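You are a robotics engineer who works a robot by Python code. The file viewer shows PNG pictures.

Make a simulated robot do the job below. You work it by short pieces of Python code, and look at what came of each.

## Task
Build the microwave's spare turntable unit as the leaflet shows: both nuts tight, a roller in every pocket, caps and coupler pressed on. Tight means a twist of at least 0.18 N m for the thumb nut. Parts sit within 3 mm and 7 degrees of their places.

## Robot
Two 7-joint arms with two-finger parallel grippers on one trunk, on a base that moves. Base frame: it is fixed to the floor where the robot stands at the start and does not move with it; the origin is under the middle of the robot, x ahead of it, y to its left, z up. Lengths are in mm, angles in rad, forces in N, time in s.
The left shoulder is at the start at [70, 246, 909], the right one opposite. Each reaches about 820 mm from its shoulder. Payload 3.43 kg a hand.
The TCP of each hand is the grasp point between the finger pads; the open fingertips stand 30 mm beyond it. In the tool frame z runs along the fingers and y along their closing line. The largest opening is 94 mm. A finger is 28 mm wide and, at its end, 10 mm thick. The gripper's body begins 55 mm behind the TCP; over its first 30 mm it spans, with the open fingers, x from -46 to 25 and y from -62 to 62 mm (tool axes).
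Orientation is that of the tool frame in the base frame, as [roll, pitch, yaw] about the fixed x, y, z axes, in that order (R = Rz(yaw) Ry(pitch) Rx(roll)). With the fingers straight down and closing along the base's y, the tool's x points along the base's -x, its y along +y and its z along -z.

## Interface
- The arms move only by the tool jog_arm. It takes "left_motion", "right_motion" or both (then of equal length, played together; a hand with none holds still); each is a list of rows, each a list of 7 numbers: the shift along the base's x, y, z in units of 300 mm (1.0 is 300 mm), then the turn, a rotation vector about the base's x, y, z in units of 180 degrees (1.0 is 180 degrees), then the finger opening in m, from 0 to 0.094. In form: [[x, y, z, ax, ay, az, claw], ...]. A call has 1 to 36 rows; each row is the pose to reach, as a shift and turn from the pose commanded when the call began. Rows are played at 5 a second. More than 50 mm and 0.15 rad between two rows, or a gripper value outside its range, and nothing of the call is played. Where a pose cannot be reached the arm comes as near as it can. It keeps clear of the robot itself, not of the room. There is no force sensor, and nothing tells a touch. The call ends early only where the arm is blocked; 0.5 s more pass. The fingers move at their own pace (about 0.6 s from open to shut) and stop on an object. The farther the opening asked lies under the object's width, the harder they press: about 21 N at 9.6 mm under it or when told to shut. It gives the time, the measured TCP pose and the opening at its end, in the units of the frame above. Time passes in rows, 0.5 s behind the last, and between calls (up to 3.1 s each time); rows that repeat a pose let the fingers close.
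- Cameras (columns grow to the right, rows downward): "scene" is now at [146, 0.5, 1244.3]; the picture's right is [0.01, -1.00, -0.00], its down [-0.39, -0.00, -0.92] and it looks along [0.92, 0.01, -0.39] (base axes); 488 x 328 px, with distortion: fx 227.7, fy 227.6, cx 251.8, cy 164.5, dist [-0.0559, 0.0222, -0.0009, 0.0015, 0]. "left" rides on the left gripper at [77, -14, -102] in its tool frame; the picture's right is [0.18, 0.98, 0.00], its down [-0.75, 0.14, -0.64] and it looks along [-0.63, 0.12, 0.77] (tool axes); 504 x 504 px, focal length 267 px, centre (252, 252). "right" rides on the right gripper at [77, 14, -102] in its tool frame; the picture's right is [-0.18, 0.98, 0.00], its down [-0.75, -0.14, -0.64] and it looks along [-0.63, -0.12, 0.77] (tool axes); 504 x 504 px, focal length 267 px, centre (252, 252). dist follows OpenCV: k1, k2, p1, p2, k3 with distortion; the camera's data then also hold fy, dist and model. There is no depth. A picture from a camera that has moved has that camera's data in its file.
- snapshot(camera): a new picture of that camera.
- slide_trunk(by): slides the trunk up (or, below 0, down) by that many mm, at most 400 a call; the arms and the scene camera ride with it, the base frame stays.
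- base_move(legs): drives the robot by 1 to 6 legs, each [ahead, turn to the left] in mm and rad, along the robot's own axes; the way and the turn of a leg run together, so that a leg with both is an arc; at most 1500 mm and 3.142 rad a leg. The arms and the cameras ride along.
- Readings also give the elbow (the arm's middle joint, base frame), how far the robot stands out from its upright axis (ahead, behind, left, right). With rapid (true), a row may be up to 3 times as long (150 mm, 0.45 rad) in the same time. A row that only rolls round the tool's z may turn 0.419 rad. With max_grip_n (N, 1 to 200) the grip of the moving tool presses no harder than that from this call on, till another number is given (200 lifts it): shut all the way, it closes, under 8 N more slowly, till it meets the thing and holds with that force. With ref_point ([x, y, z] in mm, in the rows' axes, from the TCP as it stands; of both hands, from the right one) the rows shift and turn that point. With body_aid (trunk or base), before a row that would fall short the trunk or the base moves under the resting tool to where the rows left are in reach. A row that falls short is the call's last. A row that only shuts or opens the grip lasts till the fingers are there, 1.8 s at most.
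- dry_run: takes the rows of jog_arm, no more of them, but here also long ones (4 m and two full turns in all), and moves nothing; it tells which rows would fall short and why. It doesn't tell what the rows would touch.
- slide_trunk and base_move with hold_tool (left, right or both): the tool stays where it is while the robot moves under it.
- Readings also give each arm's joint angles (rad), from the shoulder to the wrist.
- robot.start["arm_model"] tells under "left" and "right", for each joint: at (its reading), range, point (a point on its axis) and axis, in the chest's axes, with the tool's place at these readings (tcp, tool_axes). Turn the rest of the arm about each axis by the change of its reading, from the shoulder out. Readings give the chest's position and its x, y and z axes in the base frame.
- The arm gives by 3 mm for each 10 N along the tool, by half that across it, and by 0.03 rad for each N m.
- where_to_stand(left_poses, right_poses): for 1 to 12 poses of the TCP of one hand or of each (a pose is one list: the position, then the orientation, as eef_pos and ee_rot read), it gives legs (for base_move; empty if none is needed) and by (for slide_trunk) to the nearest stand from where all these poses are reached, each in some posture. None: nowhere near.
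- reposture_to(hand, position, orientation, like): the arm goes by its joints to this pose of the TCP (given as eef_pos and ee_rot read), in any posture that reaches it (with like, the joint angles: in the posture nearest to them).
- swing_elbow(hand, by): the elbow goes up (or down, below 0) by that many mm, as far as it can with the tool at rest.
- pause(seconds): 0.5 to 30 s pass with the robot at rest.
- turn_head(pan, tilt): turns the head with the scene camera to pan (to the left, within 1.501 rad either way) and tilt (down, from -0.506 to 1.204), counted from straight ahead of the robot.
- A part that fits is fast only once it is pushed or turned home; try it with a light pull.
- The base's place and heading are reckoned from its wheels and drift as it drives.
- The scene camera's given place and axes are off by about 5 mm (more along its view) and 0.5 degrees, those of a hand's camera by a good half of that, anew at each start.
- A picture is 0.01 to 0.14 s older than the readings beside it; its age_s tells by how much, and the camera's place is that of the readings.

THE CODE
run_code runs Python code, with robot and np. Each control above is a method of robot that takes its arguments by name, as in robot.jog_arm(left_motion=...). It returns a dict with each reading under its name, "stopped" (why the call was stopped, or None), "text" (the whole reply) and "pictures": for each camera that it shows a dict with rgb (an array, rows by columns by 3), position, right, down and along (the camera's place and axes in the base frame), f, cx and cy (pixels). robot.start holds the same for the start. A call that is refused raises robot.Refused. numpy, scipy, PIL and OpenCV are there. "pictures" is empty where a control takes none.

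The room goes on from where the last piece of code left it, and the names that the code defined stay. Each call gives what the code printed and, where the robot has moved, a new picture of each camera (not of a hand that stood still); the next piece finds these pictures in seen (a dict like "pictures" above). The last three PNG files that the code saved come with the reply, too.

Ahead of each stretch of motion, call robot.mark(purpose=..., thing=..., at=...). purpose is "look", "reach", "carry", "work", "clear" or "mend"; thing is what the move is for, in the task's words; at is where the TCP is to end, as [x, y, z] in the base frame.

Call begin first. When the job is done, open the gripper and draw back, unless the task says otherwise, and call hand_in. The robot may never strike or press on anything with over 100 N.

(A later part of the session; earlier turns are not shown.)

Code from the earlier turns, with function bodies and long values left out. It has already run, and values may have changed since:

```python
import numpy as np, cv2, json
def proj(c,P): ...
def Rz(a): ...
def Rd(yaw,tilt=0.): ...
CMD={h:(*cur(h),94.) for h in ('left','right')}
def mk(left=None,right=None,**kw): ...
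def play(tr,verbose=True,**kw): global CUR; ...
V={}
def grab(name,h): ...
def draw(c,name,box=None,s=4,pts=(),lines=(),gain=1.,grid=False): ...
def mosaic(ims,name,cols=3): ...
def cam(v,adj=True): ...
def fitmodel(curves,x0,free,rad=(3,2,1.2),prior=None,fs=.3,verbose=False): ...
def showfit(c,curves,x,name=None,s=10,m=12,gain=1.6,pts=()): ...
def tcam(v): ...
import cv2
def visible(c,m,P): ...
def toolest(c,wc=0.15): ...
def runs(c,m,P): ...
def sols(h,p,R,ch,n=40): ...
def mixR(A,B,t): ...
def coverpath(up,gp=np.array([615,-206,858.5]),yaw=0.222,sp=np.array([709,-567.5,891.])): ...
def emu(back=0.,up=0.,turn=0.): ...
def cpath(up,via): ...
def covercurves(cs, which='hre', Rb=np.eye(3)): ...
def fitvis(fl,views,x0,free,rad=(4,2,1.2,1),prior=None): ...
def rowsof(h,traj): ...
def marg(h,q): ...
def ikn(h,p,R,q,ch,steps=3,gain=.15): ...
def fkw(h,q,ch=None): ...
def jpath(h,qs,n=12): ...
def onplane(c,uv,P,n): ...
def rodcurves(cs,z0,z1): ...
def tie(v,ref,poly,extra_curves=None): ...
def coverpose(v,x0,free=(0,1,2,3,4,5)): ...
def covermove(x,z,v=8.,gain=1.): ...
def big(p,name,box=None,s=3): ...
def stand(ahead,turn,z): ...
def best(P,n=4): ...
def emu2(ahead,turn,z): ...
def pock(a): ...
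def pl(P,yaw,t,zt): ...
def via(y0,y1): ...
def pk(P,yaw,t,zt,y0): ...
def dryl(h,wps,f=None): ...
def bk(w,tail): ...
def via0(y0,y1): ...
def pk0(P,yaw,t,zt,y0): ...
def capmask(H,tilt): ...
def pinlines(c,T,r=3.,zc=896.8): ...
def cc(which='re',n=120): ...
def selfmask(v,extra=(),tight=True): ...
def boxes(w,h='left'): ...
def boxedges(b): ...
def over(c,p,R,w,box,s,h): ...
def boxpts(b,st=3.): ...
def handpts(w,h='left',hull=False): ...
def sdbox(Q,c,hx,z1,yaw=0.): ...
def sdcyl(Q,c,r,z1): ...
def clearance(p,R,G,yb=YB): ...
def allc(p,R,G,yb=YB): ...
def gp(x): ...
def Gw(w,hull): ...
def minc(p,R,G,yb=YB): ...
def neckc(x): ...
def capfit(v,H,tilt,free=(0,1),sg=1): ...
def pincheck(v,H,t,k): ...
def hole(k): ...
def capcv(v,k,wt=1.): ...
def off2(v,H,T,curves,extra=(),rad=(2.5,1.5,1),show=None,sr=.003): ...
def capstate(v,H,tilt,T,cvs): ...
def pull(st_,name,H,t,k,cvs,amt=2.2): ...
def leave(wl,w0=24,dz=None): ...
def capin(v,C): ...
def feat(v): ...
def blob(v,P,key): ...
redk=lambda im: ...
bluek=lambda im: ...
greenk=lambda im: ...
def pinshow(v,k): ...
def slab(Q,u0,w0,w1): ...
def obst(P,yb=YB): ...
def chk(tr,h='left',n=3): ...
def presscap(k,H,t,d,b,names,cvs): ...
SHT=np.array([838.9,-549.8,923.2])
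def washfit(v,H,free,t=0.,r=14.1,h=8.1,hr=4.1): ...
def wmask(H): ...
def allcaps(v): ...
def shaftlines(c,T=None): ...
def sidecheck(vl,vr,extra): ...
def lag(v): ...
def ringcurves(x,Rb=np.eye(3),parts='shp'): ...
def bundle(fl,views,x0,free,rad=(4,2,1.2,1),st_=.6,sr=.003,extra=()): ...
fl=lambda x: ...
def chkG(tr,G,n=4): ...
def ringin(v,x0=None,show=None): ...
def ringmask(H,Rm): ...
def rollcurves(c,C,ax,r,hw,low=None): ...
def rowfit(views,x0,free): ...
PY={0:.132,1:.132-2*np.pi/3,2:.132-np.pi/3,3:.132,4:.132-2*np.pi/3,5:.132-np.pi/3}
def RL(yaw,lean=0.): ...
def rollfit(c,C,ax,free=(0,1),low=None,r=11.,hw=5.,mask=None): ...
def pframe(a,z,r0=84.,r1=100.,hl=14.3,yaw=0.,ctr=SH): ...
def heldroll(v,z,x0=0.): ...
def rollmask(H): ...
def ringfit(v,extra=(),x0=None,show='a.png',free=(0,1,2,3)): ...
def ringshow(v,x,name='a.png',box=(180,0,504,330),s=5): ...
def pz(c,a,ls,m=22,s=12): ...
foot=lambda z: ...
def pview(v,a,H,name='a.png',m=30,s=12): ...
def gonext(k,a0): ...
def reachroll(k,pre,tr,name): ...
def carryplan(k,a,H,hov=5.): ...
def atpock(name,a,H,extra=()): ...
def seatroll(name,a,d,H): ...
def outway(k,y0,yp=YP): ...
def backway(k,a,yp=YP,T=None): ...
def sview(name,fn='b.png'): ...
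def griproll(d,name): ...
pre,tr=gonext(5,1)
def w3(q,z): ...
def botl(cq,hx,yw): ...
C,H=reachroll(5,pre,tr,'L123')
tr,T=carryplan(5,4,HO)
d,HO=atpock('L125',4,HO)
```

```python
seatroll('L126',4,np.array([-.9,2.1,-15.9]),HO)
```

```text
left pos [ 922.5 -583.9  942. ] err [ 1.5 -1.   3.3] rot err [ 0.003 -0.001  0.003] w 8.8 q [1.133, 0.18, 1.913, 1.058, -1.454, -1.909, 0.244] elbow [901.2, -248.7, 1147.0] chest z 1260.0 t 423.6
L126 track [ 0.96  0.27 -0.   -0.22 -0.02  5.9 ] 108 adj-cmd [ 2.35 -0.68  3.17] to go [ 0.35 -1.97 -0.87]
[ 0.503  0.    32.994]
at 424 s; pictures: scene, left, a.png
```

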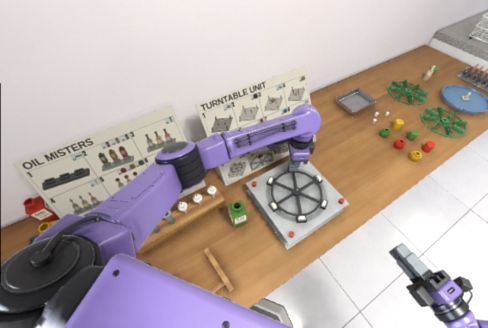

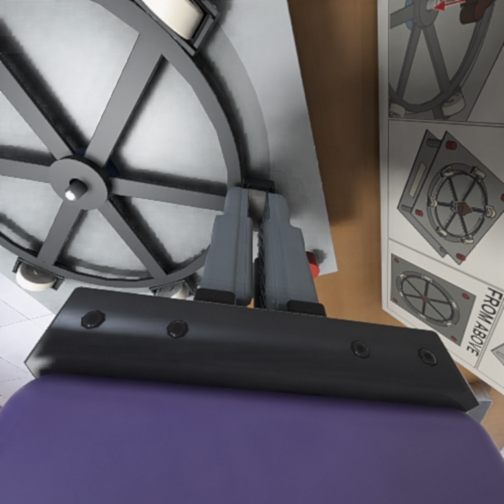

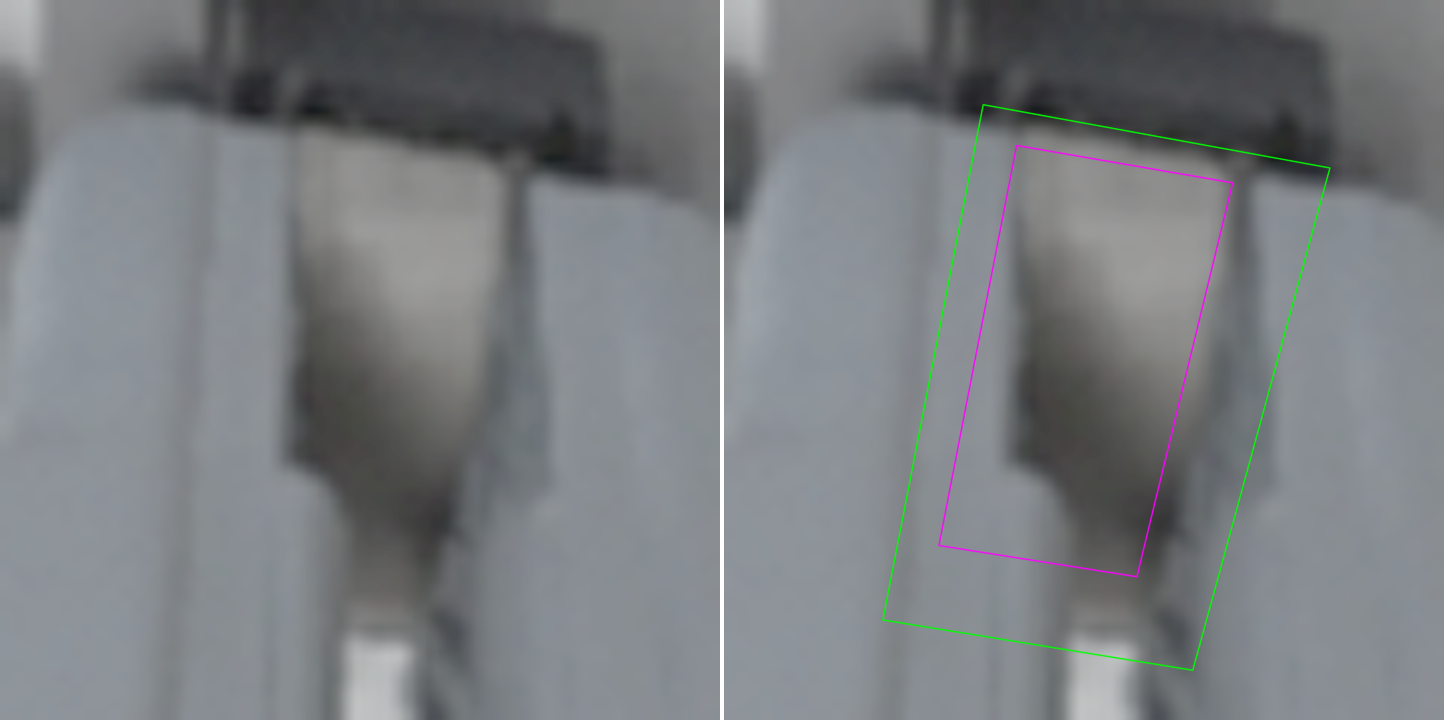

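```python
CP=np.array([1012,402,848.])
ims=[];
for v in V:
    if v[0]!='L': continue
    c=cam(v);rel=CP-np.array(c['position']);dz=rel@np.array(c['along'])
    if dz<=20: continue
    uv=proj(c,np.array([CP]*2))[0]
    if 15<uv[0]<489 and 15<uv[1]<330 and dz<420: 
        m=267*32/dz;print(v,uv.round(0),round(dz),'adj' in V[v],np.round(c['position']));im=draw(c,None,(uv[0]-m,uv[1]-m,uv[0]+m,uv[1]+m),max(1,int(round(200/m))),gain=1.5);im=cv2.resize(im,(380,380));cv2.putText(im,v,(5,20),0,.7,(0,255,0),2);ims.append(im)
mosaic(ims[:20],'a.png',5)
```

```text
L2 [278. 199.] 400 True [ 840.  238. 1182.]
L3 [280.  16.] 137 True [ 964.  365. 1020.]
L6 [322. 224.] 379 False [ 855.  211. 1155.]
L17 [317. 252.] 262 False [ 833.  392. 1049.]
L18 [333. 317.] 206 False [831. 389. 974.]
L22 [415.  20.] 101 False [1008.  341.  982.]
L23 [449.  35.] 82 False [1011.  342.  954.]
L24 [398. 198.] 337 False [ 892.  178. 1144.]
L52 [426.  48.] 159 False [1000.  294. 1046.]
L62 [430. 205.] 280 False [1000.  179. 1105.]
L66 [424. 204.] 285 False [ 997.  179. 1109.]
L72 [399. 209.] 140 False [984. 285. 956.]
L73 [399. 209.] 140 False [984. 285. 956.]
at 424 s; pictures: a.png
```

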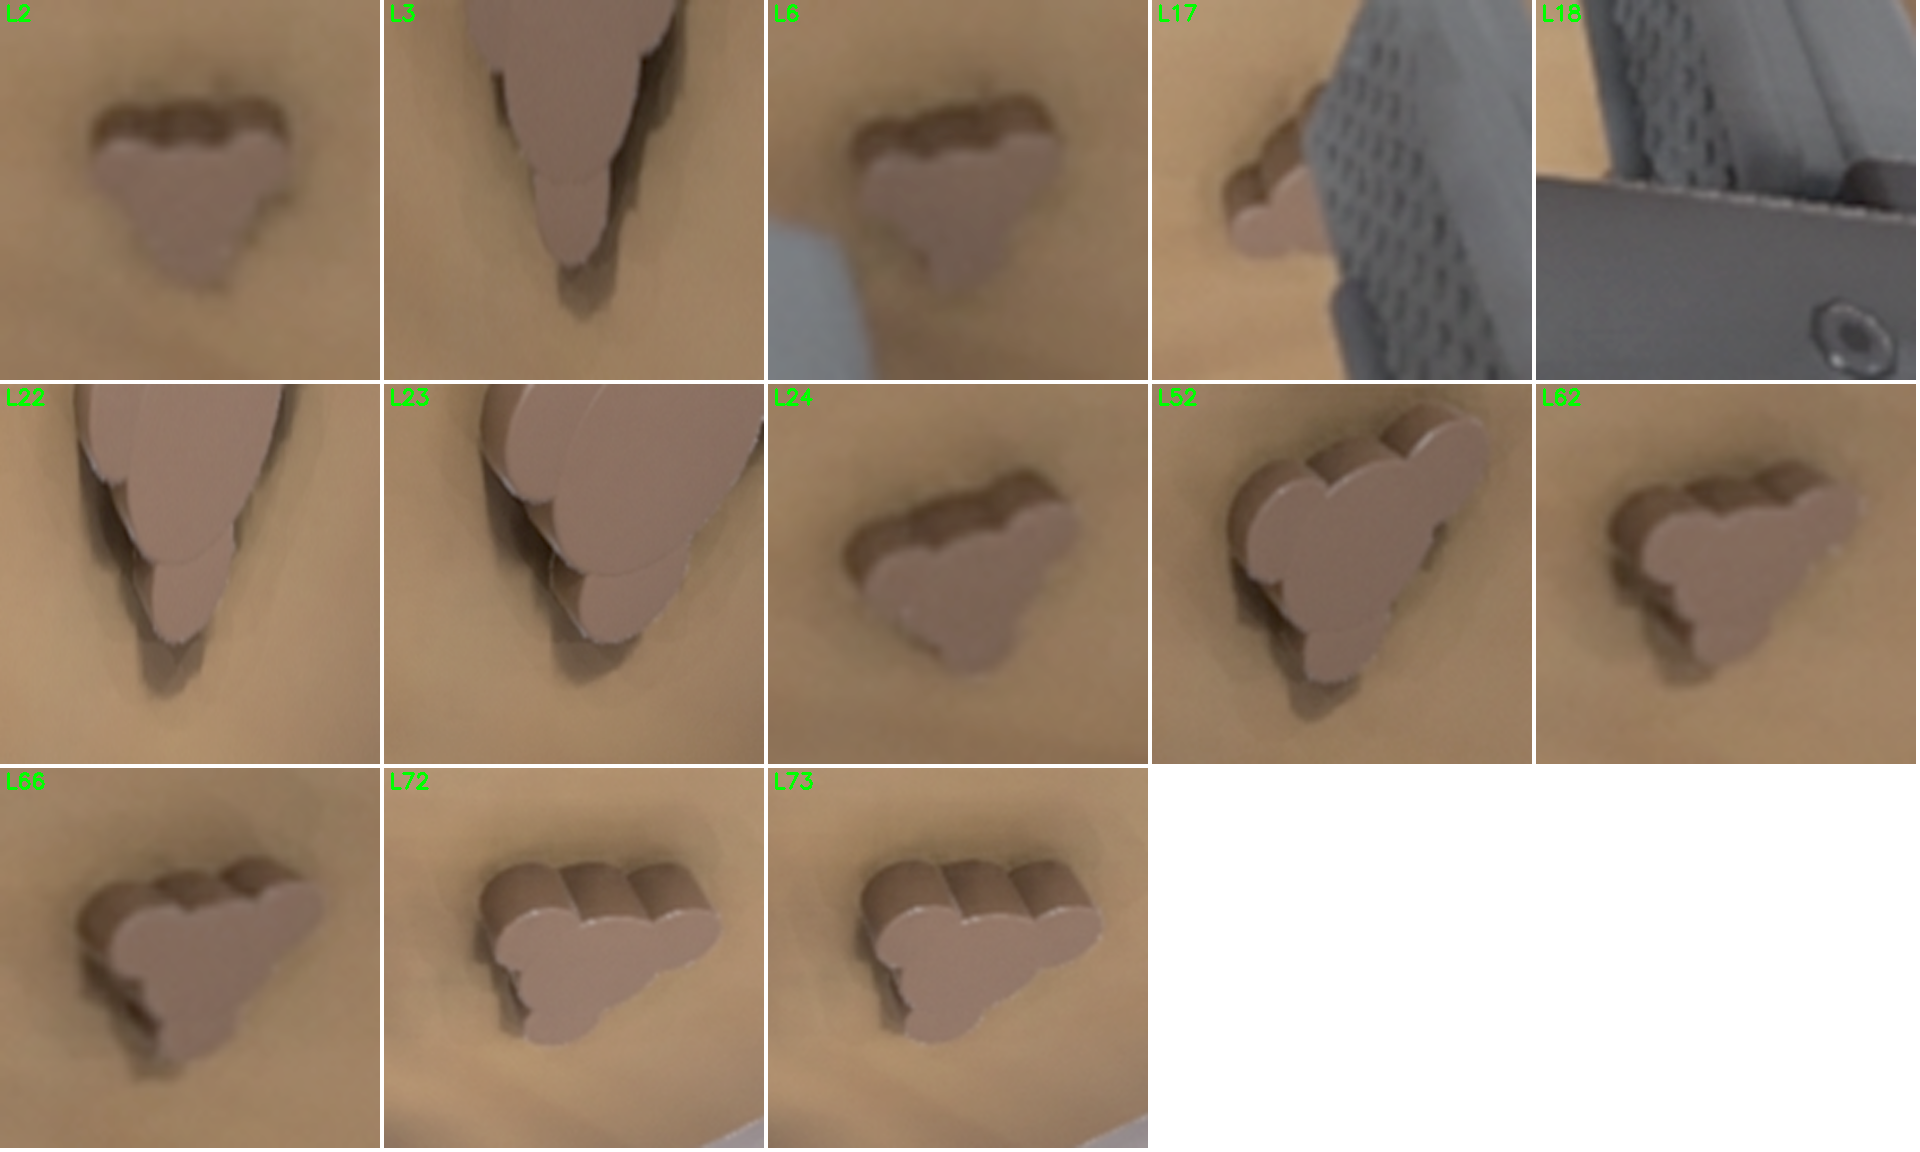

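```python
ims=[]
for v in ['L52','L72','L62','L23']:
    for z in (850,853):
        c=cam(v);xs=np.arange(-35,35,.15);X,Y=np.meshgrid(xs,xs);P=np.c_[1012-Y.ravel(),402-X.ravel(),np.full(X.size,z)]
        uv=proj(c,P).astype(np.float32);im=cv2.remap(c['rgb'],uv[:,0].reshape(X.shape),uv[:,1].reshape(X.shape),cv2.INTER_CUBIC);im=np.ascontiguousarray((255*(im/255.)**(1/1.4)).astype(np.uint8))
        for g in range(-30,31,10):
            i=int((g+35)/.15);cv2.line(im,(i,0),(i,8),(255,0,0),1);cv2.line(im,(0,i),(8,i),(255,0,0),1)
        cv2.drawMarker(im,(233,233),(0,255,0));cv2.putText(im,f'{v} {z}',(15,30),0,.6,(0,0,255),2);ims.append(im)
mosaic(ims,'a.png',4)
```

```text
at 424 s; pictures: a.png
```

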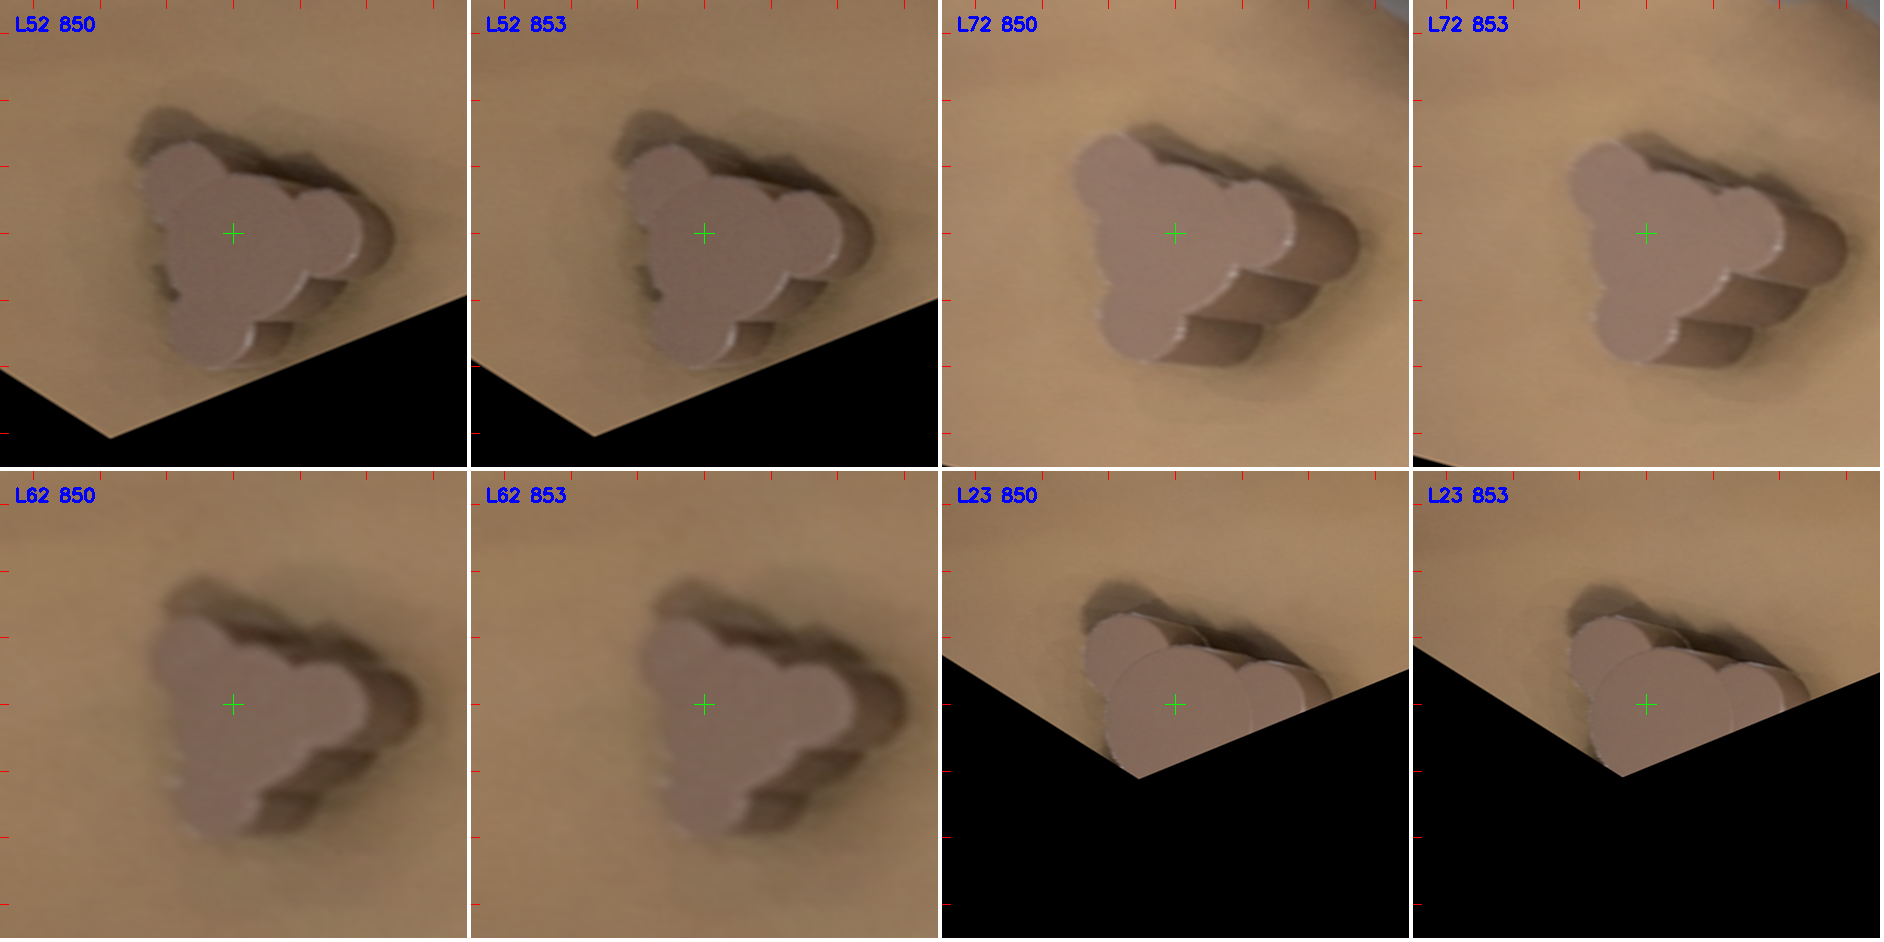

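```python
def coupcurves(x,cp=None,Rb=np.eye(3),bottom=True):
    """x: cx,cy,ztop,yaw,Rh,rl,dl,h ; outline of the top, and of the bottom where it faces the camera"""
    R=Rb@Rz(x[3]);P=np.array(x[:3]);L=[]
    def ar(c,r,a0,a1,z,n=16): a=np.linspace(a0,a1,n);return P+np.c_[c[0]+r*np.cos(a),c[1]+r*np.sin(a),np.full(n,z)]@R.T,np.c_[np.cos(a),np.sin(a),0*a]@R.T
    for k in range(3):
        an=k*2*np.pi/3;c=x[6]*np.array([np.cos(an),np.sin(an)])
        for z in ((0,-x[7]) if bottom else (0,)):
            L.append((*ar(c,x[5],an-1.75,an+1.75,z,22),z));L.append((*ar((0,0),x[4],an+.68,an+2*np.pi/3-.68,z,8),z))
    return L
def coupsel(c,m,x,Rb=np.eye(3),bottom=True):
    cp=np.array(c['position']);sel=[];up=Rb[:,2]
    for i,(P,N,z) in enumerate(coupcurves(x,Rb=Rb,bottom=bottom)):
        ok=visible(c,m,P)
        if z<0:
            t=cp-P;t-=np.outer(t@up,up);t/=np.linalg.norm(t,axis=1)[:,None];ok&=(t*N).sum(1)>.55
        idx=np.where(ok)[0]
        for r_ in np.split(idx,np.where(np.diff(idx)>1)[0]+1):
            if len(r_)>=3: sel.append((i,r_))
    return sel
vs=['L72','L52','L62','L23'];cs=[cam(v) for v in vs]
x0=np.array([1011,401.5,852,-1.41,11,6.5,12.3,11.5, 0,0, -1,-1.5, -1.5,-2, -1.5,-1])
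xv=lambda x,j:np.r_[x[:2]+x[8+2*j:10+2*j],x[2:8]]
x0[:2]=[1011.3,402.8];x0[10:16]=[-1.3,-1.8,-1.5,-2.3,-1.4,-1.7]
sels=[coupsel(c,selfmask(v),xv(x0,j)) for j,(c,v) in enumerate(zip(cs,vs))]
def fcv(x):
    o=[]
    for j,c in enumerate(cs):
        L=coupcurves(xv(x,j));o+=[(c,L[i][0][r_],None,1.) for i,r_ in sels[j]]
    return o
x,_=fitmodel(fcv,x0,[0,1,3,4,5,6,7,10,11,12,13,14,15],rad=(3,2,1.2,1),verbose=True);print(x)
x0=x.copy();x0[2]=840.3+x[7];x,_=fitmodel(fcv,x0,[0,1,3,4,5,6,7,10,11,12,13,14,15],rad=(2,1.2,1),verbose=True);print(x)
XK=x.copy()
mosaic([cv2.resize(showfit(c,fcv,x,None,8,8,1.4),(700,700)) for c in cs],'a.png',2)
```

```text
rms 0.318 med 0.153
[1010.526  400.585  852.      -1.386   11.073    6.358   12.156   11.558    0.       0.      -0.889   -0.432   -0.911   -1.534   -0.82    -0.372]
rms 0.318 med 0.156
[1010.563  400.739  851.858   -1.386   11.085    6.366   12.169   11.573    0.       0.      -0.923   -0.504   -0.945   -1.558   -0.852   -0.444]
at 424 s; pictures: a.png
```

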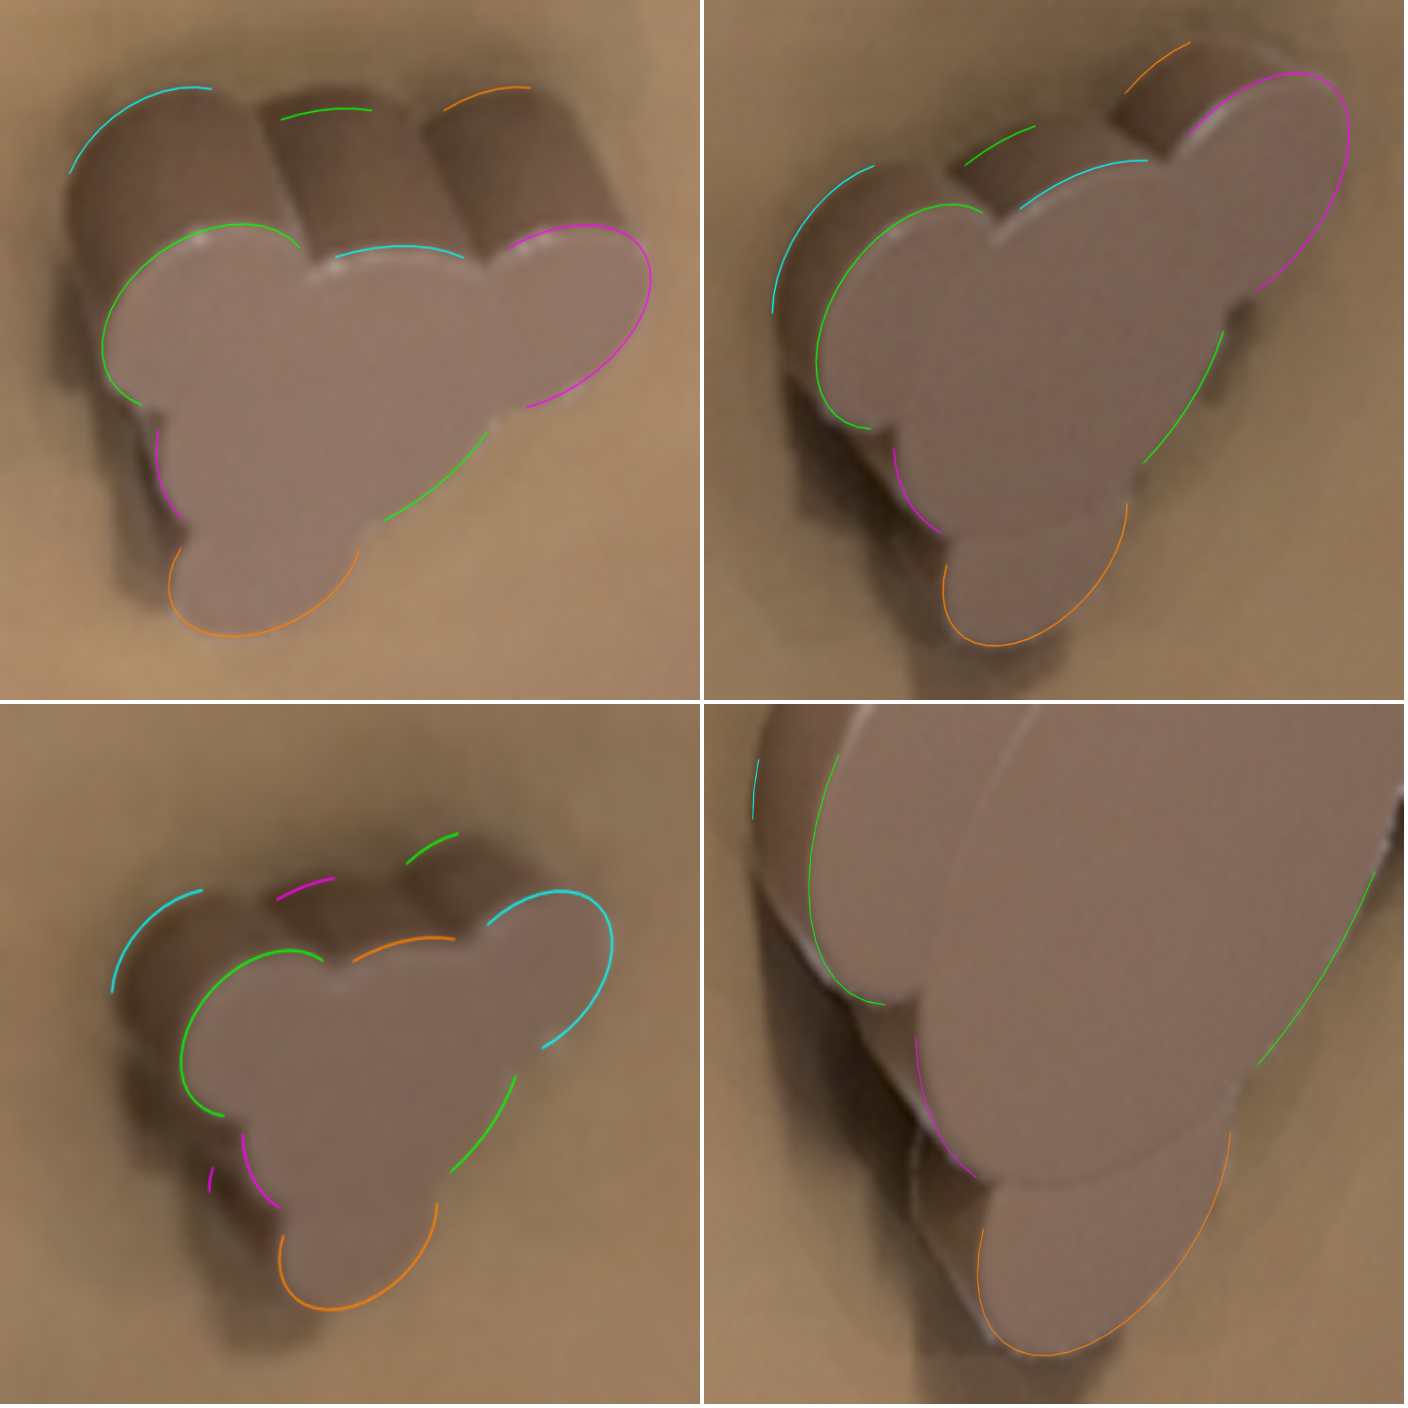

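```python
def coupcurves(x,cp=None,Rb=np.eye(3),bottom=True):
    """x: cx,cy,ztop,yaw,Rh,rl,dl,h lobes ; hub height HH[0]"""
    R=Rb@Rz(x[3]);P=np.array(x[:3]);L=[];hh=x[8] if len(x)>8 else HH
    def ar(c,r,a0,a1,z,n=16): a=np.linspace(a0,a1,n);return P+np.c_[c[0]+r*np.cos(a),c[1]+r*np.sin(a),np.full(n,z)]@R.T,np.c_[np.cos(a),np.sin(a),0*a]@R.T
    for k in range(3):
        an=k*2*np.pi/3;c=x[6]*np.array([np.cos(an),np.sin(an)])
        for z,zh in (((0,0),(-x[7],-hh)) if bottom else ((0,0),)):
            L.append((*ar(c,x[5],an-1.75,an+1.75,z,22),z));L.append((*ar((0,0),x[4],an+.68,an+2*np.pi/3-.68,zh,8),zh))
    return L
HH=13.3
xv=lambda x,j:np.r_[x[:2]+x[8+2*j:10+2*j],840.3+x[16],x[3:8],x[16]]
x0=np.r_[XK,13.3];x0[1]-=1.5;x0[11]+=.7;x0[13]+=.2;x0[15]+=.7
x,_=fitmodel(fcv,x0,[0,1,3,4,5,6,7,10,11,12,13,14,15,16],rad=(3,2,1.2,1),verbose=True);print(x)
XK=xv(x,0);XK[:2]+=x[8:16].reshape(4,2).mean(0);print(XK);HH=XK[8]
mosaic([cv2.resize(showfit(c,fcv,x,None,8,8,1.4),(600,600)) for c in cs[:2]]+[cv2.resize(np.ascontiguousarray(np.rot90(draw(V['L126'],None,(380,0,504,124),5,gain=1.3))),(600,600)),cv2.resize(np.ascontiguousarray(np.rot90(draw(V['L126'],None,(380,125,504,249),5,gain=1.3))),(600,600)),cv2.resize(np.ascontiguousarray(np.rot90(draw(V['L126'],None,(380,245,480,345),6,gain=1.3))),(600,600))],'a.png',3)
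p,R,w=CMD['left']
for yp in (-1.910,-.862,.185):
  for tl in (0,.12):
    Rg=Rd(yp,tl);pg=np.r_[XK[:2],842.5]-Rg@[0,0,30]
    f=lambda s:PY[4]+(yp-PY[4])*s
    wp=[(p+[0,0,50],R),((925,-330,1035),RL(f(.35),.05)),((980,-130,1040),RL(f(.6),.1)),((985,60,1030),RL(f(.85),.08)),((1000,260,1005),RL(yp,.03)),(pg+[0,0,50],Rg),(pg,Rg)]
    print(yp,tl,dryl('left',wp),allc(pg,Rg,Gw(46,True))[:2])
```

```text
rms 0.285 med 0.145
[1010.104  398.804  851.858   -1.386   10.922    6.281   11.976   11.393    0.       0.      -0.477    0.376   -0.499   -1.254   -0.425    0.466   13.333]
[1009.753  398.701  853.633   -1.386   10.922    6.281   11.976   11.393   13.333]
-1.91 0 every row is in reach [(29.8, 'cam', 'lwall'), (82.3, 'wrist', 'wall')]
-1.91 0.12 every row is in reach [(13.5, 'cam', 'lwall'), (59.7, 'wrist', 'lwall')]
-0.862 0 every row is in reach [(48.3, 'cam', 'lwall'), (82.3, 'wrist', 'wall')]
-0.862 0.12 every row is in reach [(32.8, 'cam', 'lwall'), (61.0, 'wrist', 'lwall')]
0.185 0 every row is in reach [(82.4, 'wrist', 'wall'), (83.0, 'wrist', 'lwall')]
0.185 0.12 every row is in reach [(84.2, 'wrist', 'lwall'), (90.6, 'body', 'lwall')]
at 424 s; pictures: scene, a.png
```

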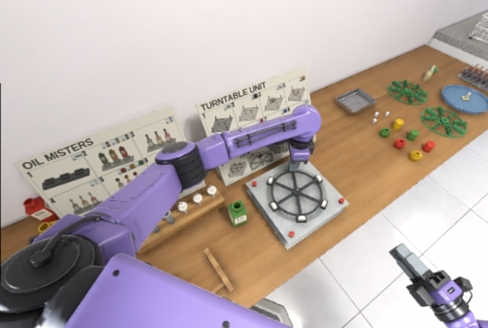

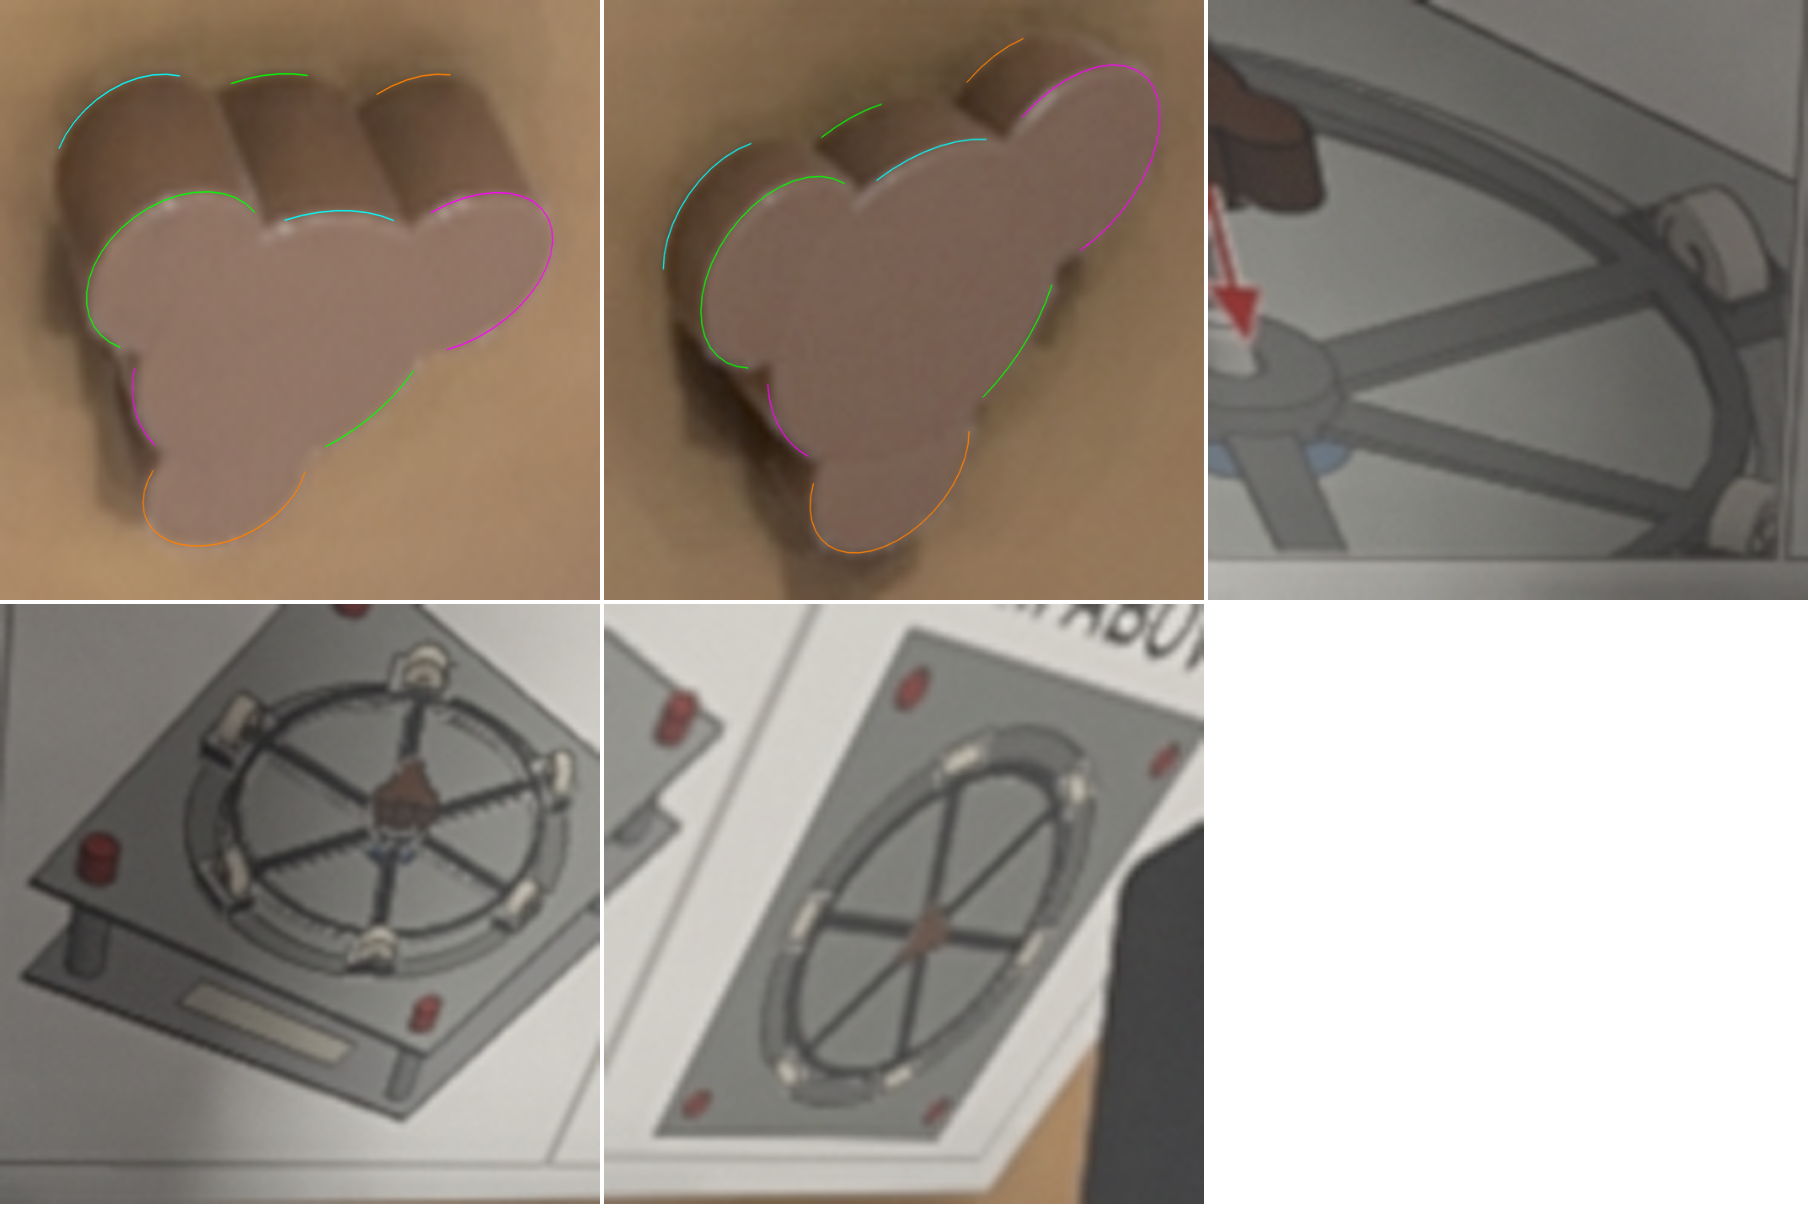

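```python
yp=.185;Rg=RL(yp);HK0=np.array([0,3.0,19.9])
pg=np.array(XK[:3])-Rg@HK0-np.array([1.,-.5,2.4])
f_=lambda s:PY[4]+(yp-PY[4])*s
pre,tr=leave(lambda ps,R:[(ps+[0,0,18],R,20,25),(ps+[0,25,55],R,24),((935,-330,1035),RL(f_(.25),.05),30),((980,-130,1045),RL(f_(.5),.1),38),((985,60,1035),RL(f_(.72),.08),44),((995,260,1005),RL(f_(.95),.03),48),(pg+[0,-12,48],Rg,48),(pg+[0,0,14],Rg,48,22),(pg,Rg,48,8)],w0=20,dz=0)
print(pg,len(tr['left']),chk(tr,n=5));print(dryl('left',tr['left'][::2]+tr['left'][-1:]))
```

```text
[1009.305  396.252  871.133] 29 [((36.2, 'finger', 'yel'), 19), ((38.4, 'finger', 'yel'), 20), ((41.6, 'finger', 'leaf'), 17), ((42.3, 'finger', 'yel'), 18), ((46.1, 'finger', 'leaf'), 16)]
every row is in reach
at 424 s; pictures: scene
```

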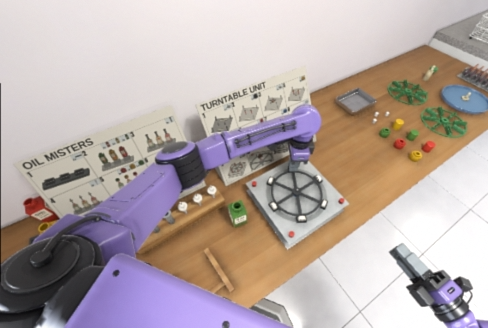

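```python
robot.mark(purpose='clear',thing='roller',at=list((CMD['left'][0]+[0,0,20]).round(0)))
play(pre,verbose=False)
robot.mark(purpose='reach',thing='coupler',at=list((pg+[1,0,2.4]).round(0)))
play(tr)
grab('L127','left');v='L127';c=cam(v);m=selfmask(v)
def coupfit(c,m,x0,free,Rb=np.eye(3),bottom=True,rad=(5,3,1.5,1)):
    x=np.array(x0,float)
    for rd in (rad[:2],rad[2:]):
        sel=coupsel(c,m,x,Rb,bottom)
        def f(x): L=coupcurves(x,Rb=Rb,bottom=bottom);return [(c,L[i][0][r_],None,1.) for i,r_ in sel]
        x,_=fitmodel(f,x,free,rad=rd,verbose=True)
    return x,f
x,f=coupfit(c,m,XK,[0,1,3]);p,R=toolest(V[v]);print(x,'in tool',R.T@(x[:3]-p))
mosaic([showfit(c,f,x,None,7,18,1.3),draw(c,None,(130,100,400,330),3)],'a.png',2);sview('S23')
```

```text
left pos [1009.5  395.1  873.6] err [ 0.2 -1.2  2.5] rot err [-0.001  0.004 -0.   ] w 48.1 q [1.773, 2.143, 0.817, 0.775, -0.848, -1.292, -0.086] elbow [782.8, 197.5, 1206.4] chest z 1255.9 t 430.3
rms 0.474 med 0.225
rms 0.33 med 0.216
[1009.5    397.483  853.633   -1.394   10.922    6.281   11.976   11.393   13.333] in tool [-0.304  2.552 19.746]
at 430 s; pictures: scene, left, a.png, b.png
```

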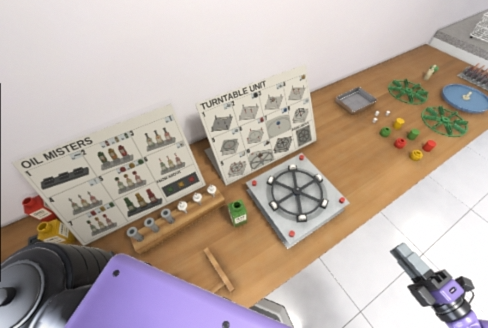

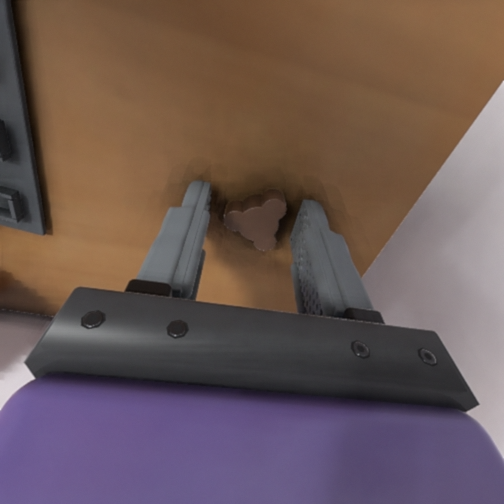

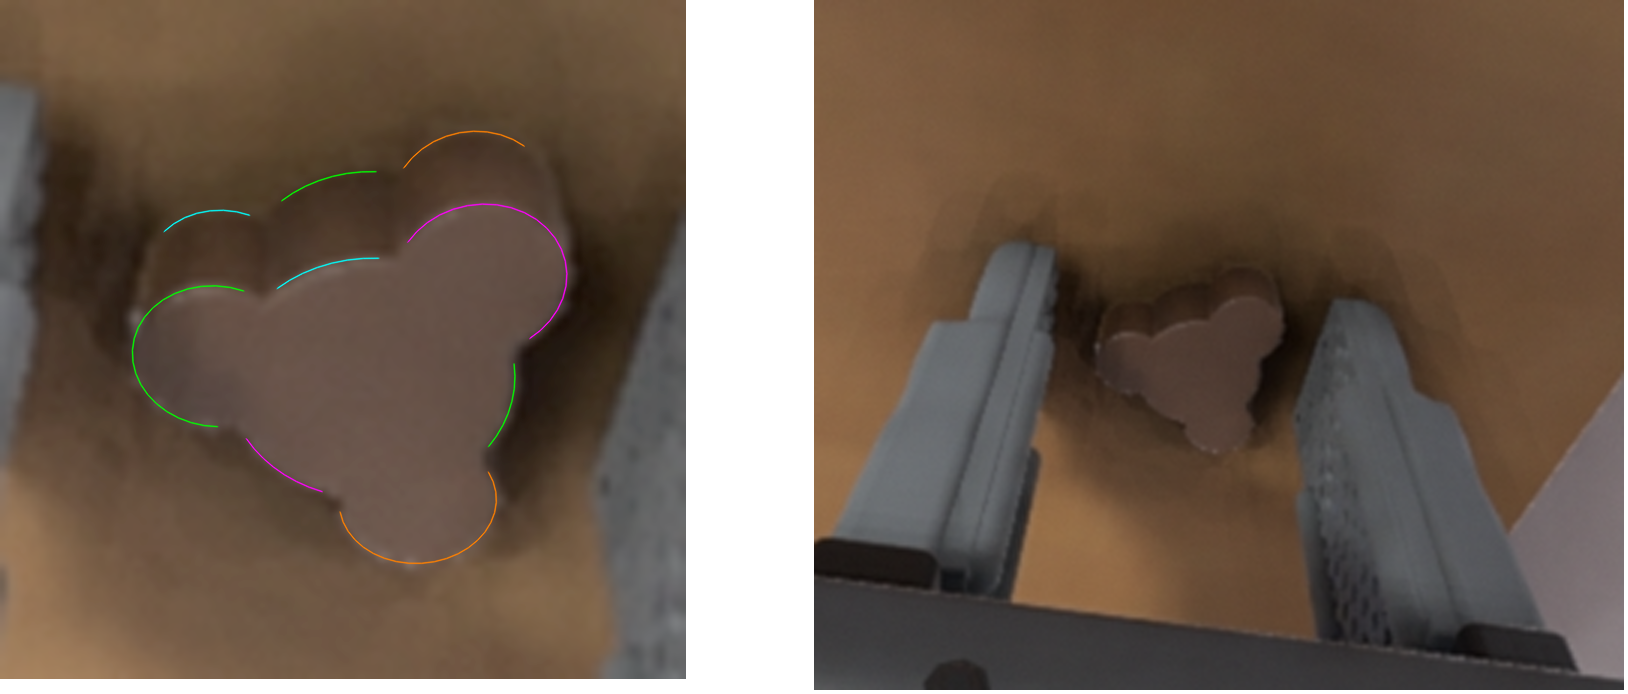

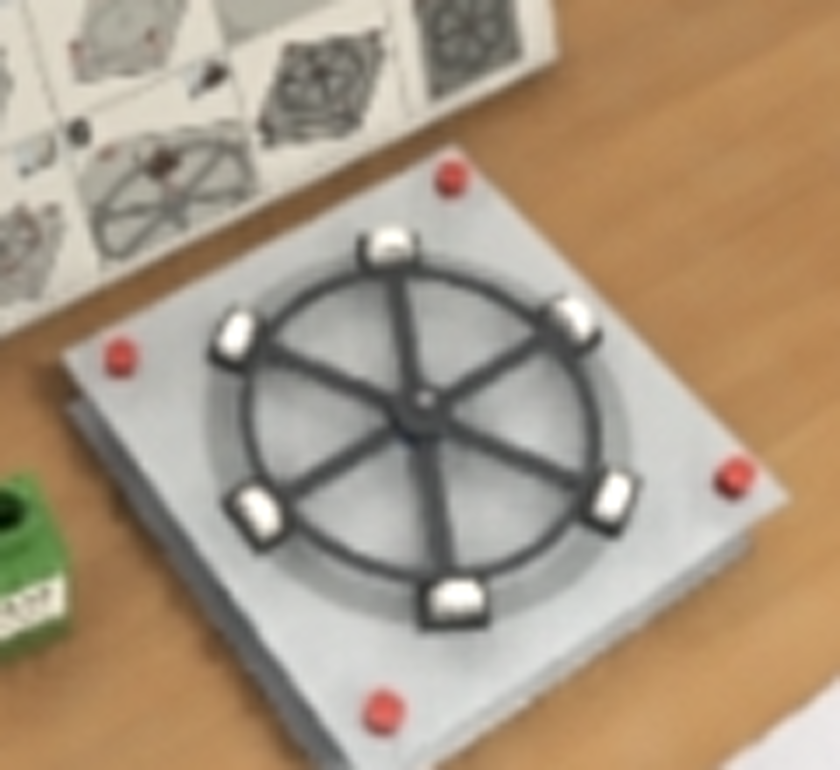

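```python
p,R,w=CMD['left'];play({'left':[(p,R,0)]})
grab('L128','left');v='L128';tc=tcam(v);m=selfmask(v)
Rb=R.T.copy()  # world axes in the tool frame
xk=np.r_[0,3.,19.75,-1.386,XK[4:]]
xk,f=coupfit(tc,m,xk,[0,1,3],Rb=Rb,rad=(3,2,1.5,1));print(xk)
xk2,f2=coupfit(tc,m,xk,[0,1,2,3],Rb=Rb,rad=(2,1.5,1.2,1));print(xk2)
showfit(tc,f,xk,'a.png',10,22,1.5)
```

```text
left pos [1009.5  395.4  873.3] err [ 0.2 -0.9  2.2] rot err [-0.001  0.004 -0.   ] w 30.1 q [1.775, 2.143, 0.815, 0.771, -0.848, -1.292, -0.086] elbow [782.8, 197.5, 1206.4] chest z 1255.9 t 430.8
rms 0.464 med 0.328
rms 0.442 med 0.222
[-0.502  2.494 19.75  -1.38  10.922  6.281 11.976 11.393 13.333]
rms 0.48 med 0.227
rms 0.413 med 0.194
[-1.47   2.85  21.768 -1.391 10.922  6.281 11.976 11.393 13.333]
at 431 s; pictures: scene, left, a.png
```

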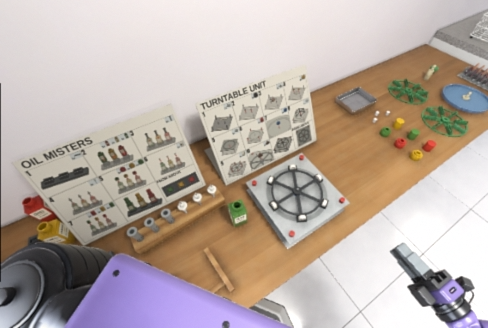

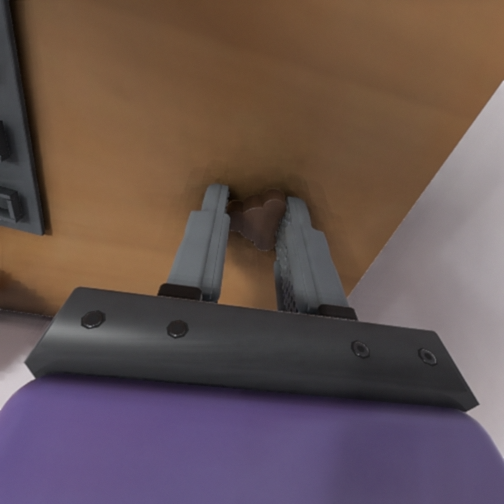

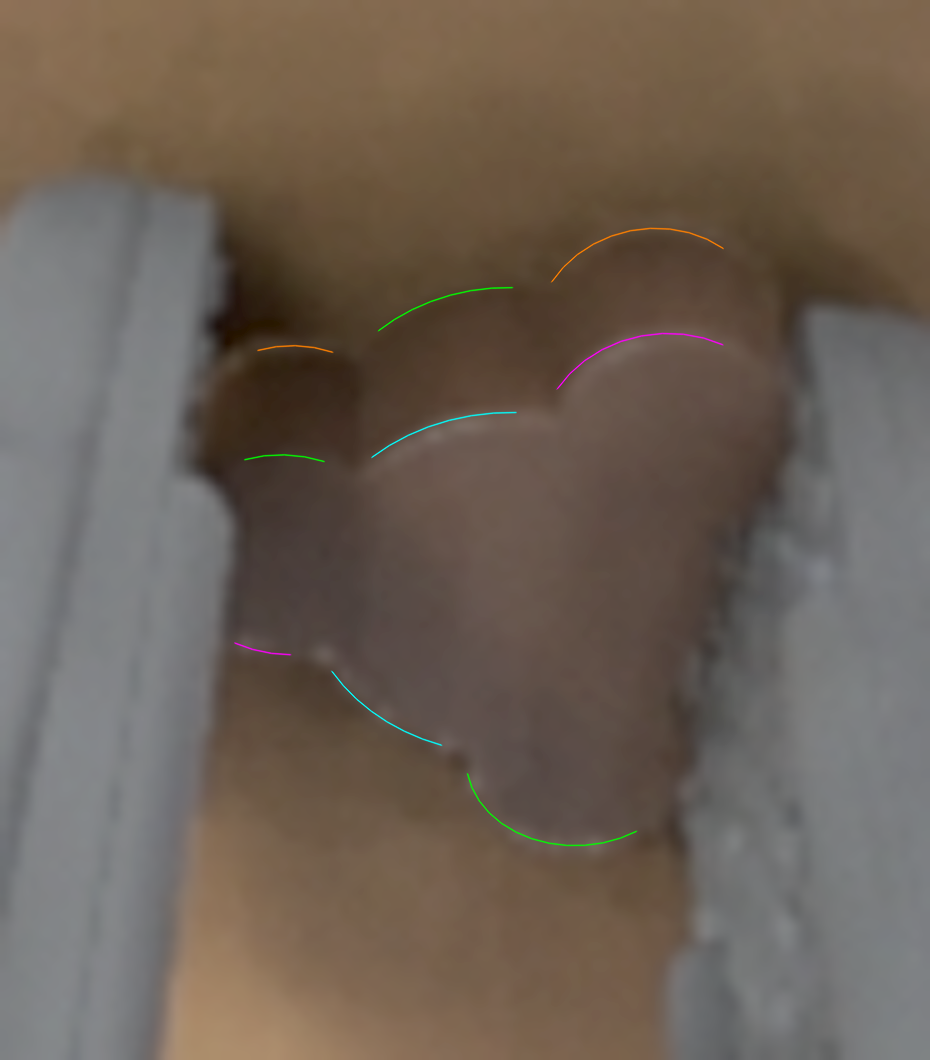

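```python
HK=np.array([-.5,2.65,19.8]);RP=RL(.132+(-1.386+1.383));bU=np.array([1.8,-.6,2.7])
HB=HK+[0,0,HH]
T=np.array(SHT)+[0,0,32]-RP@HB-bU
p,R,w=CMD['left']
wp=[(p+[0,-3,30],R,0,20),((998,270,1005),RL(.1,.03),0),((985,60,1045),RL(0,.08),0),((980,-130,1055),RL(0,.1),0),((890,-350,1045),RL(.08,.04),0),(T+[2,18,22],RP,0),(T+[0,0,8],RP,0,20),(T,RP,0,8)]
tr=mk(left=wp);print(T,len(tr['left']),chk(tr,n=4));print(dryl('left',tr['left'][::2]+tr['left'][-1:]+[(T-[0,0,50],RP)]))
```

```text
[ 836.945 -551.892  985.633] 28 [((43.4, 'finger', 'yel'), 7), ((46.1, 'finger', 'leaf'), 8), ((49.9, 'finger', 'yel'), 6), ((55.6, 'finger', 'leaf'), 9)]
every row is in reach
at 431 s; pictures: scene
```

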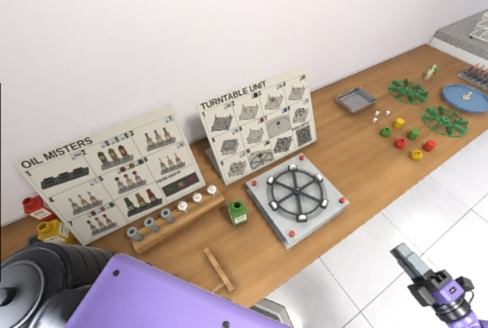

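```python
robot.mark(purpose='carry',thing='coupler',at=list((T+bU-[0,0,40]).round(0)))
play(tr)
grab('L129','left');v='L129';tc=tcam(v);m=selfmask(v);Rb=RP.T.copy()
xk,f=coupfit(tc,m,np.r_[HK,-1.439,XK[4:]],[0,1,3],Rb=Rb,rad=(3,2,1.5,1));print(xk)
xk2,f2=coupfit(tc,m,xk,[0,1,2,3],Rb=Rb,rad=(2,1.5,1.2,1));print(xk2)
showfit(tc,f,xk,'a.png',10,30,1.5)
```

```text
left pos [ 834.7 -550.8  988.6] err [-2.2  1.1  3. ] rot err [-0.004  0.001  0.002] w 30.1 q [1.136, 0.276, 1.887, 1.492, -1.283, -2.114, 2.758] elbow [919.4, -227.1, 1144.3] chest z 1255.7 t 437.0
rms 0.656 med 0.16
rms 0.351 med 0.139
[-0.244  2.848 19.8   -1.438 10.922  6.281 11.976 11.393 13.333]
rms 0.362 med 0.206
rms 0.328 med 0.2
[ 1.264  2.833 17.429 -1.443 10.922  6.281 11.976 11.393 13.333]
at 437 s; pictures: scene, left, a.png
```

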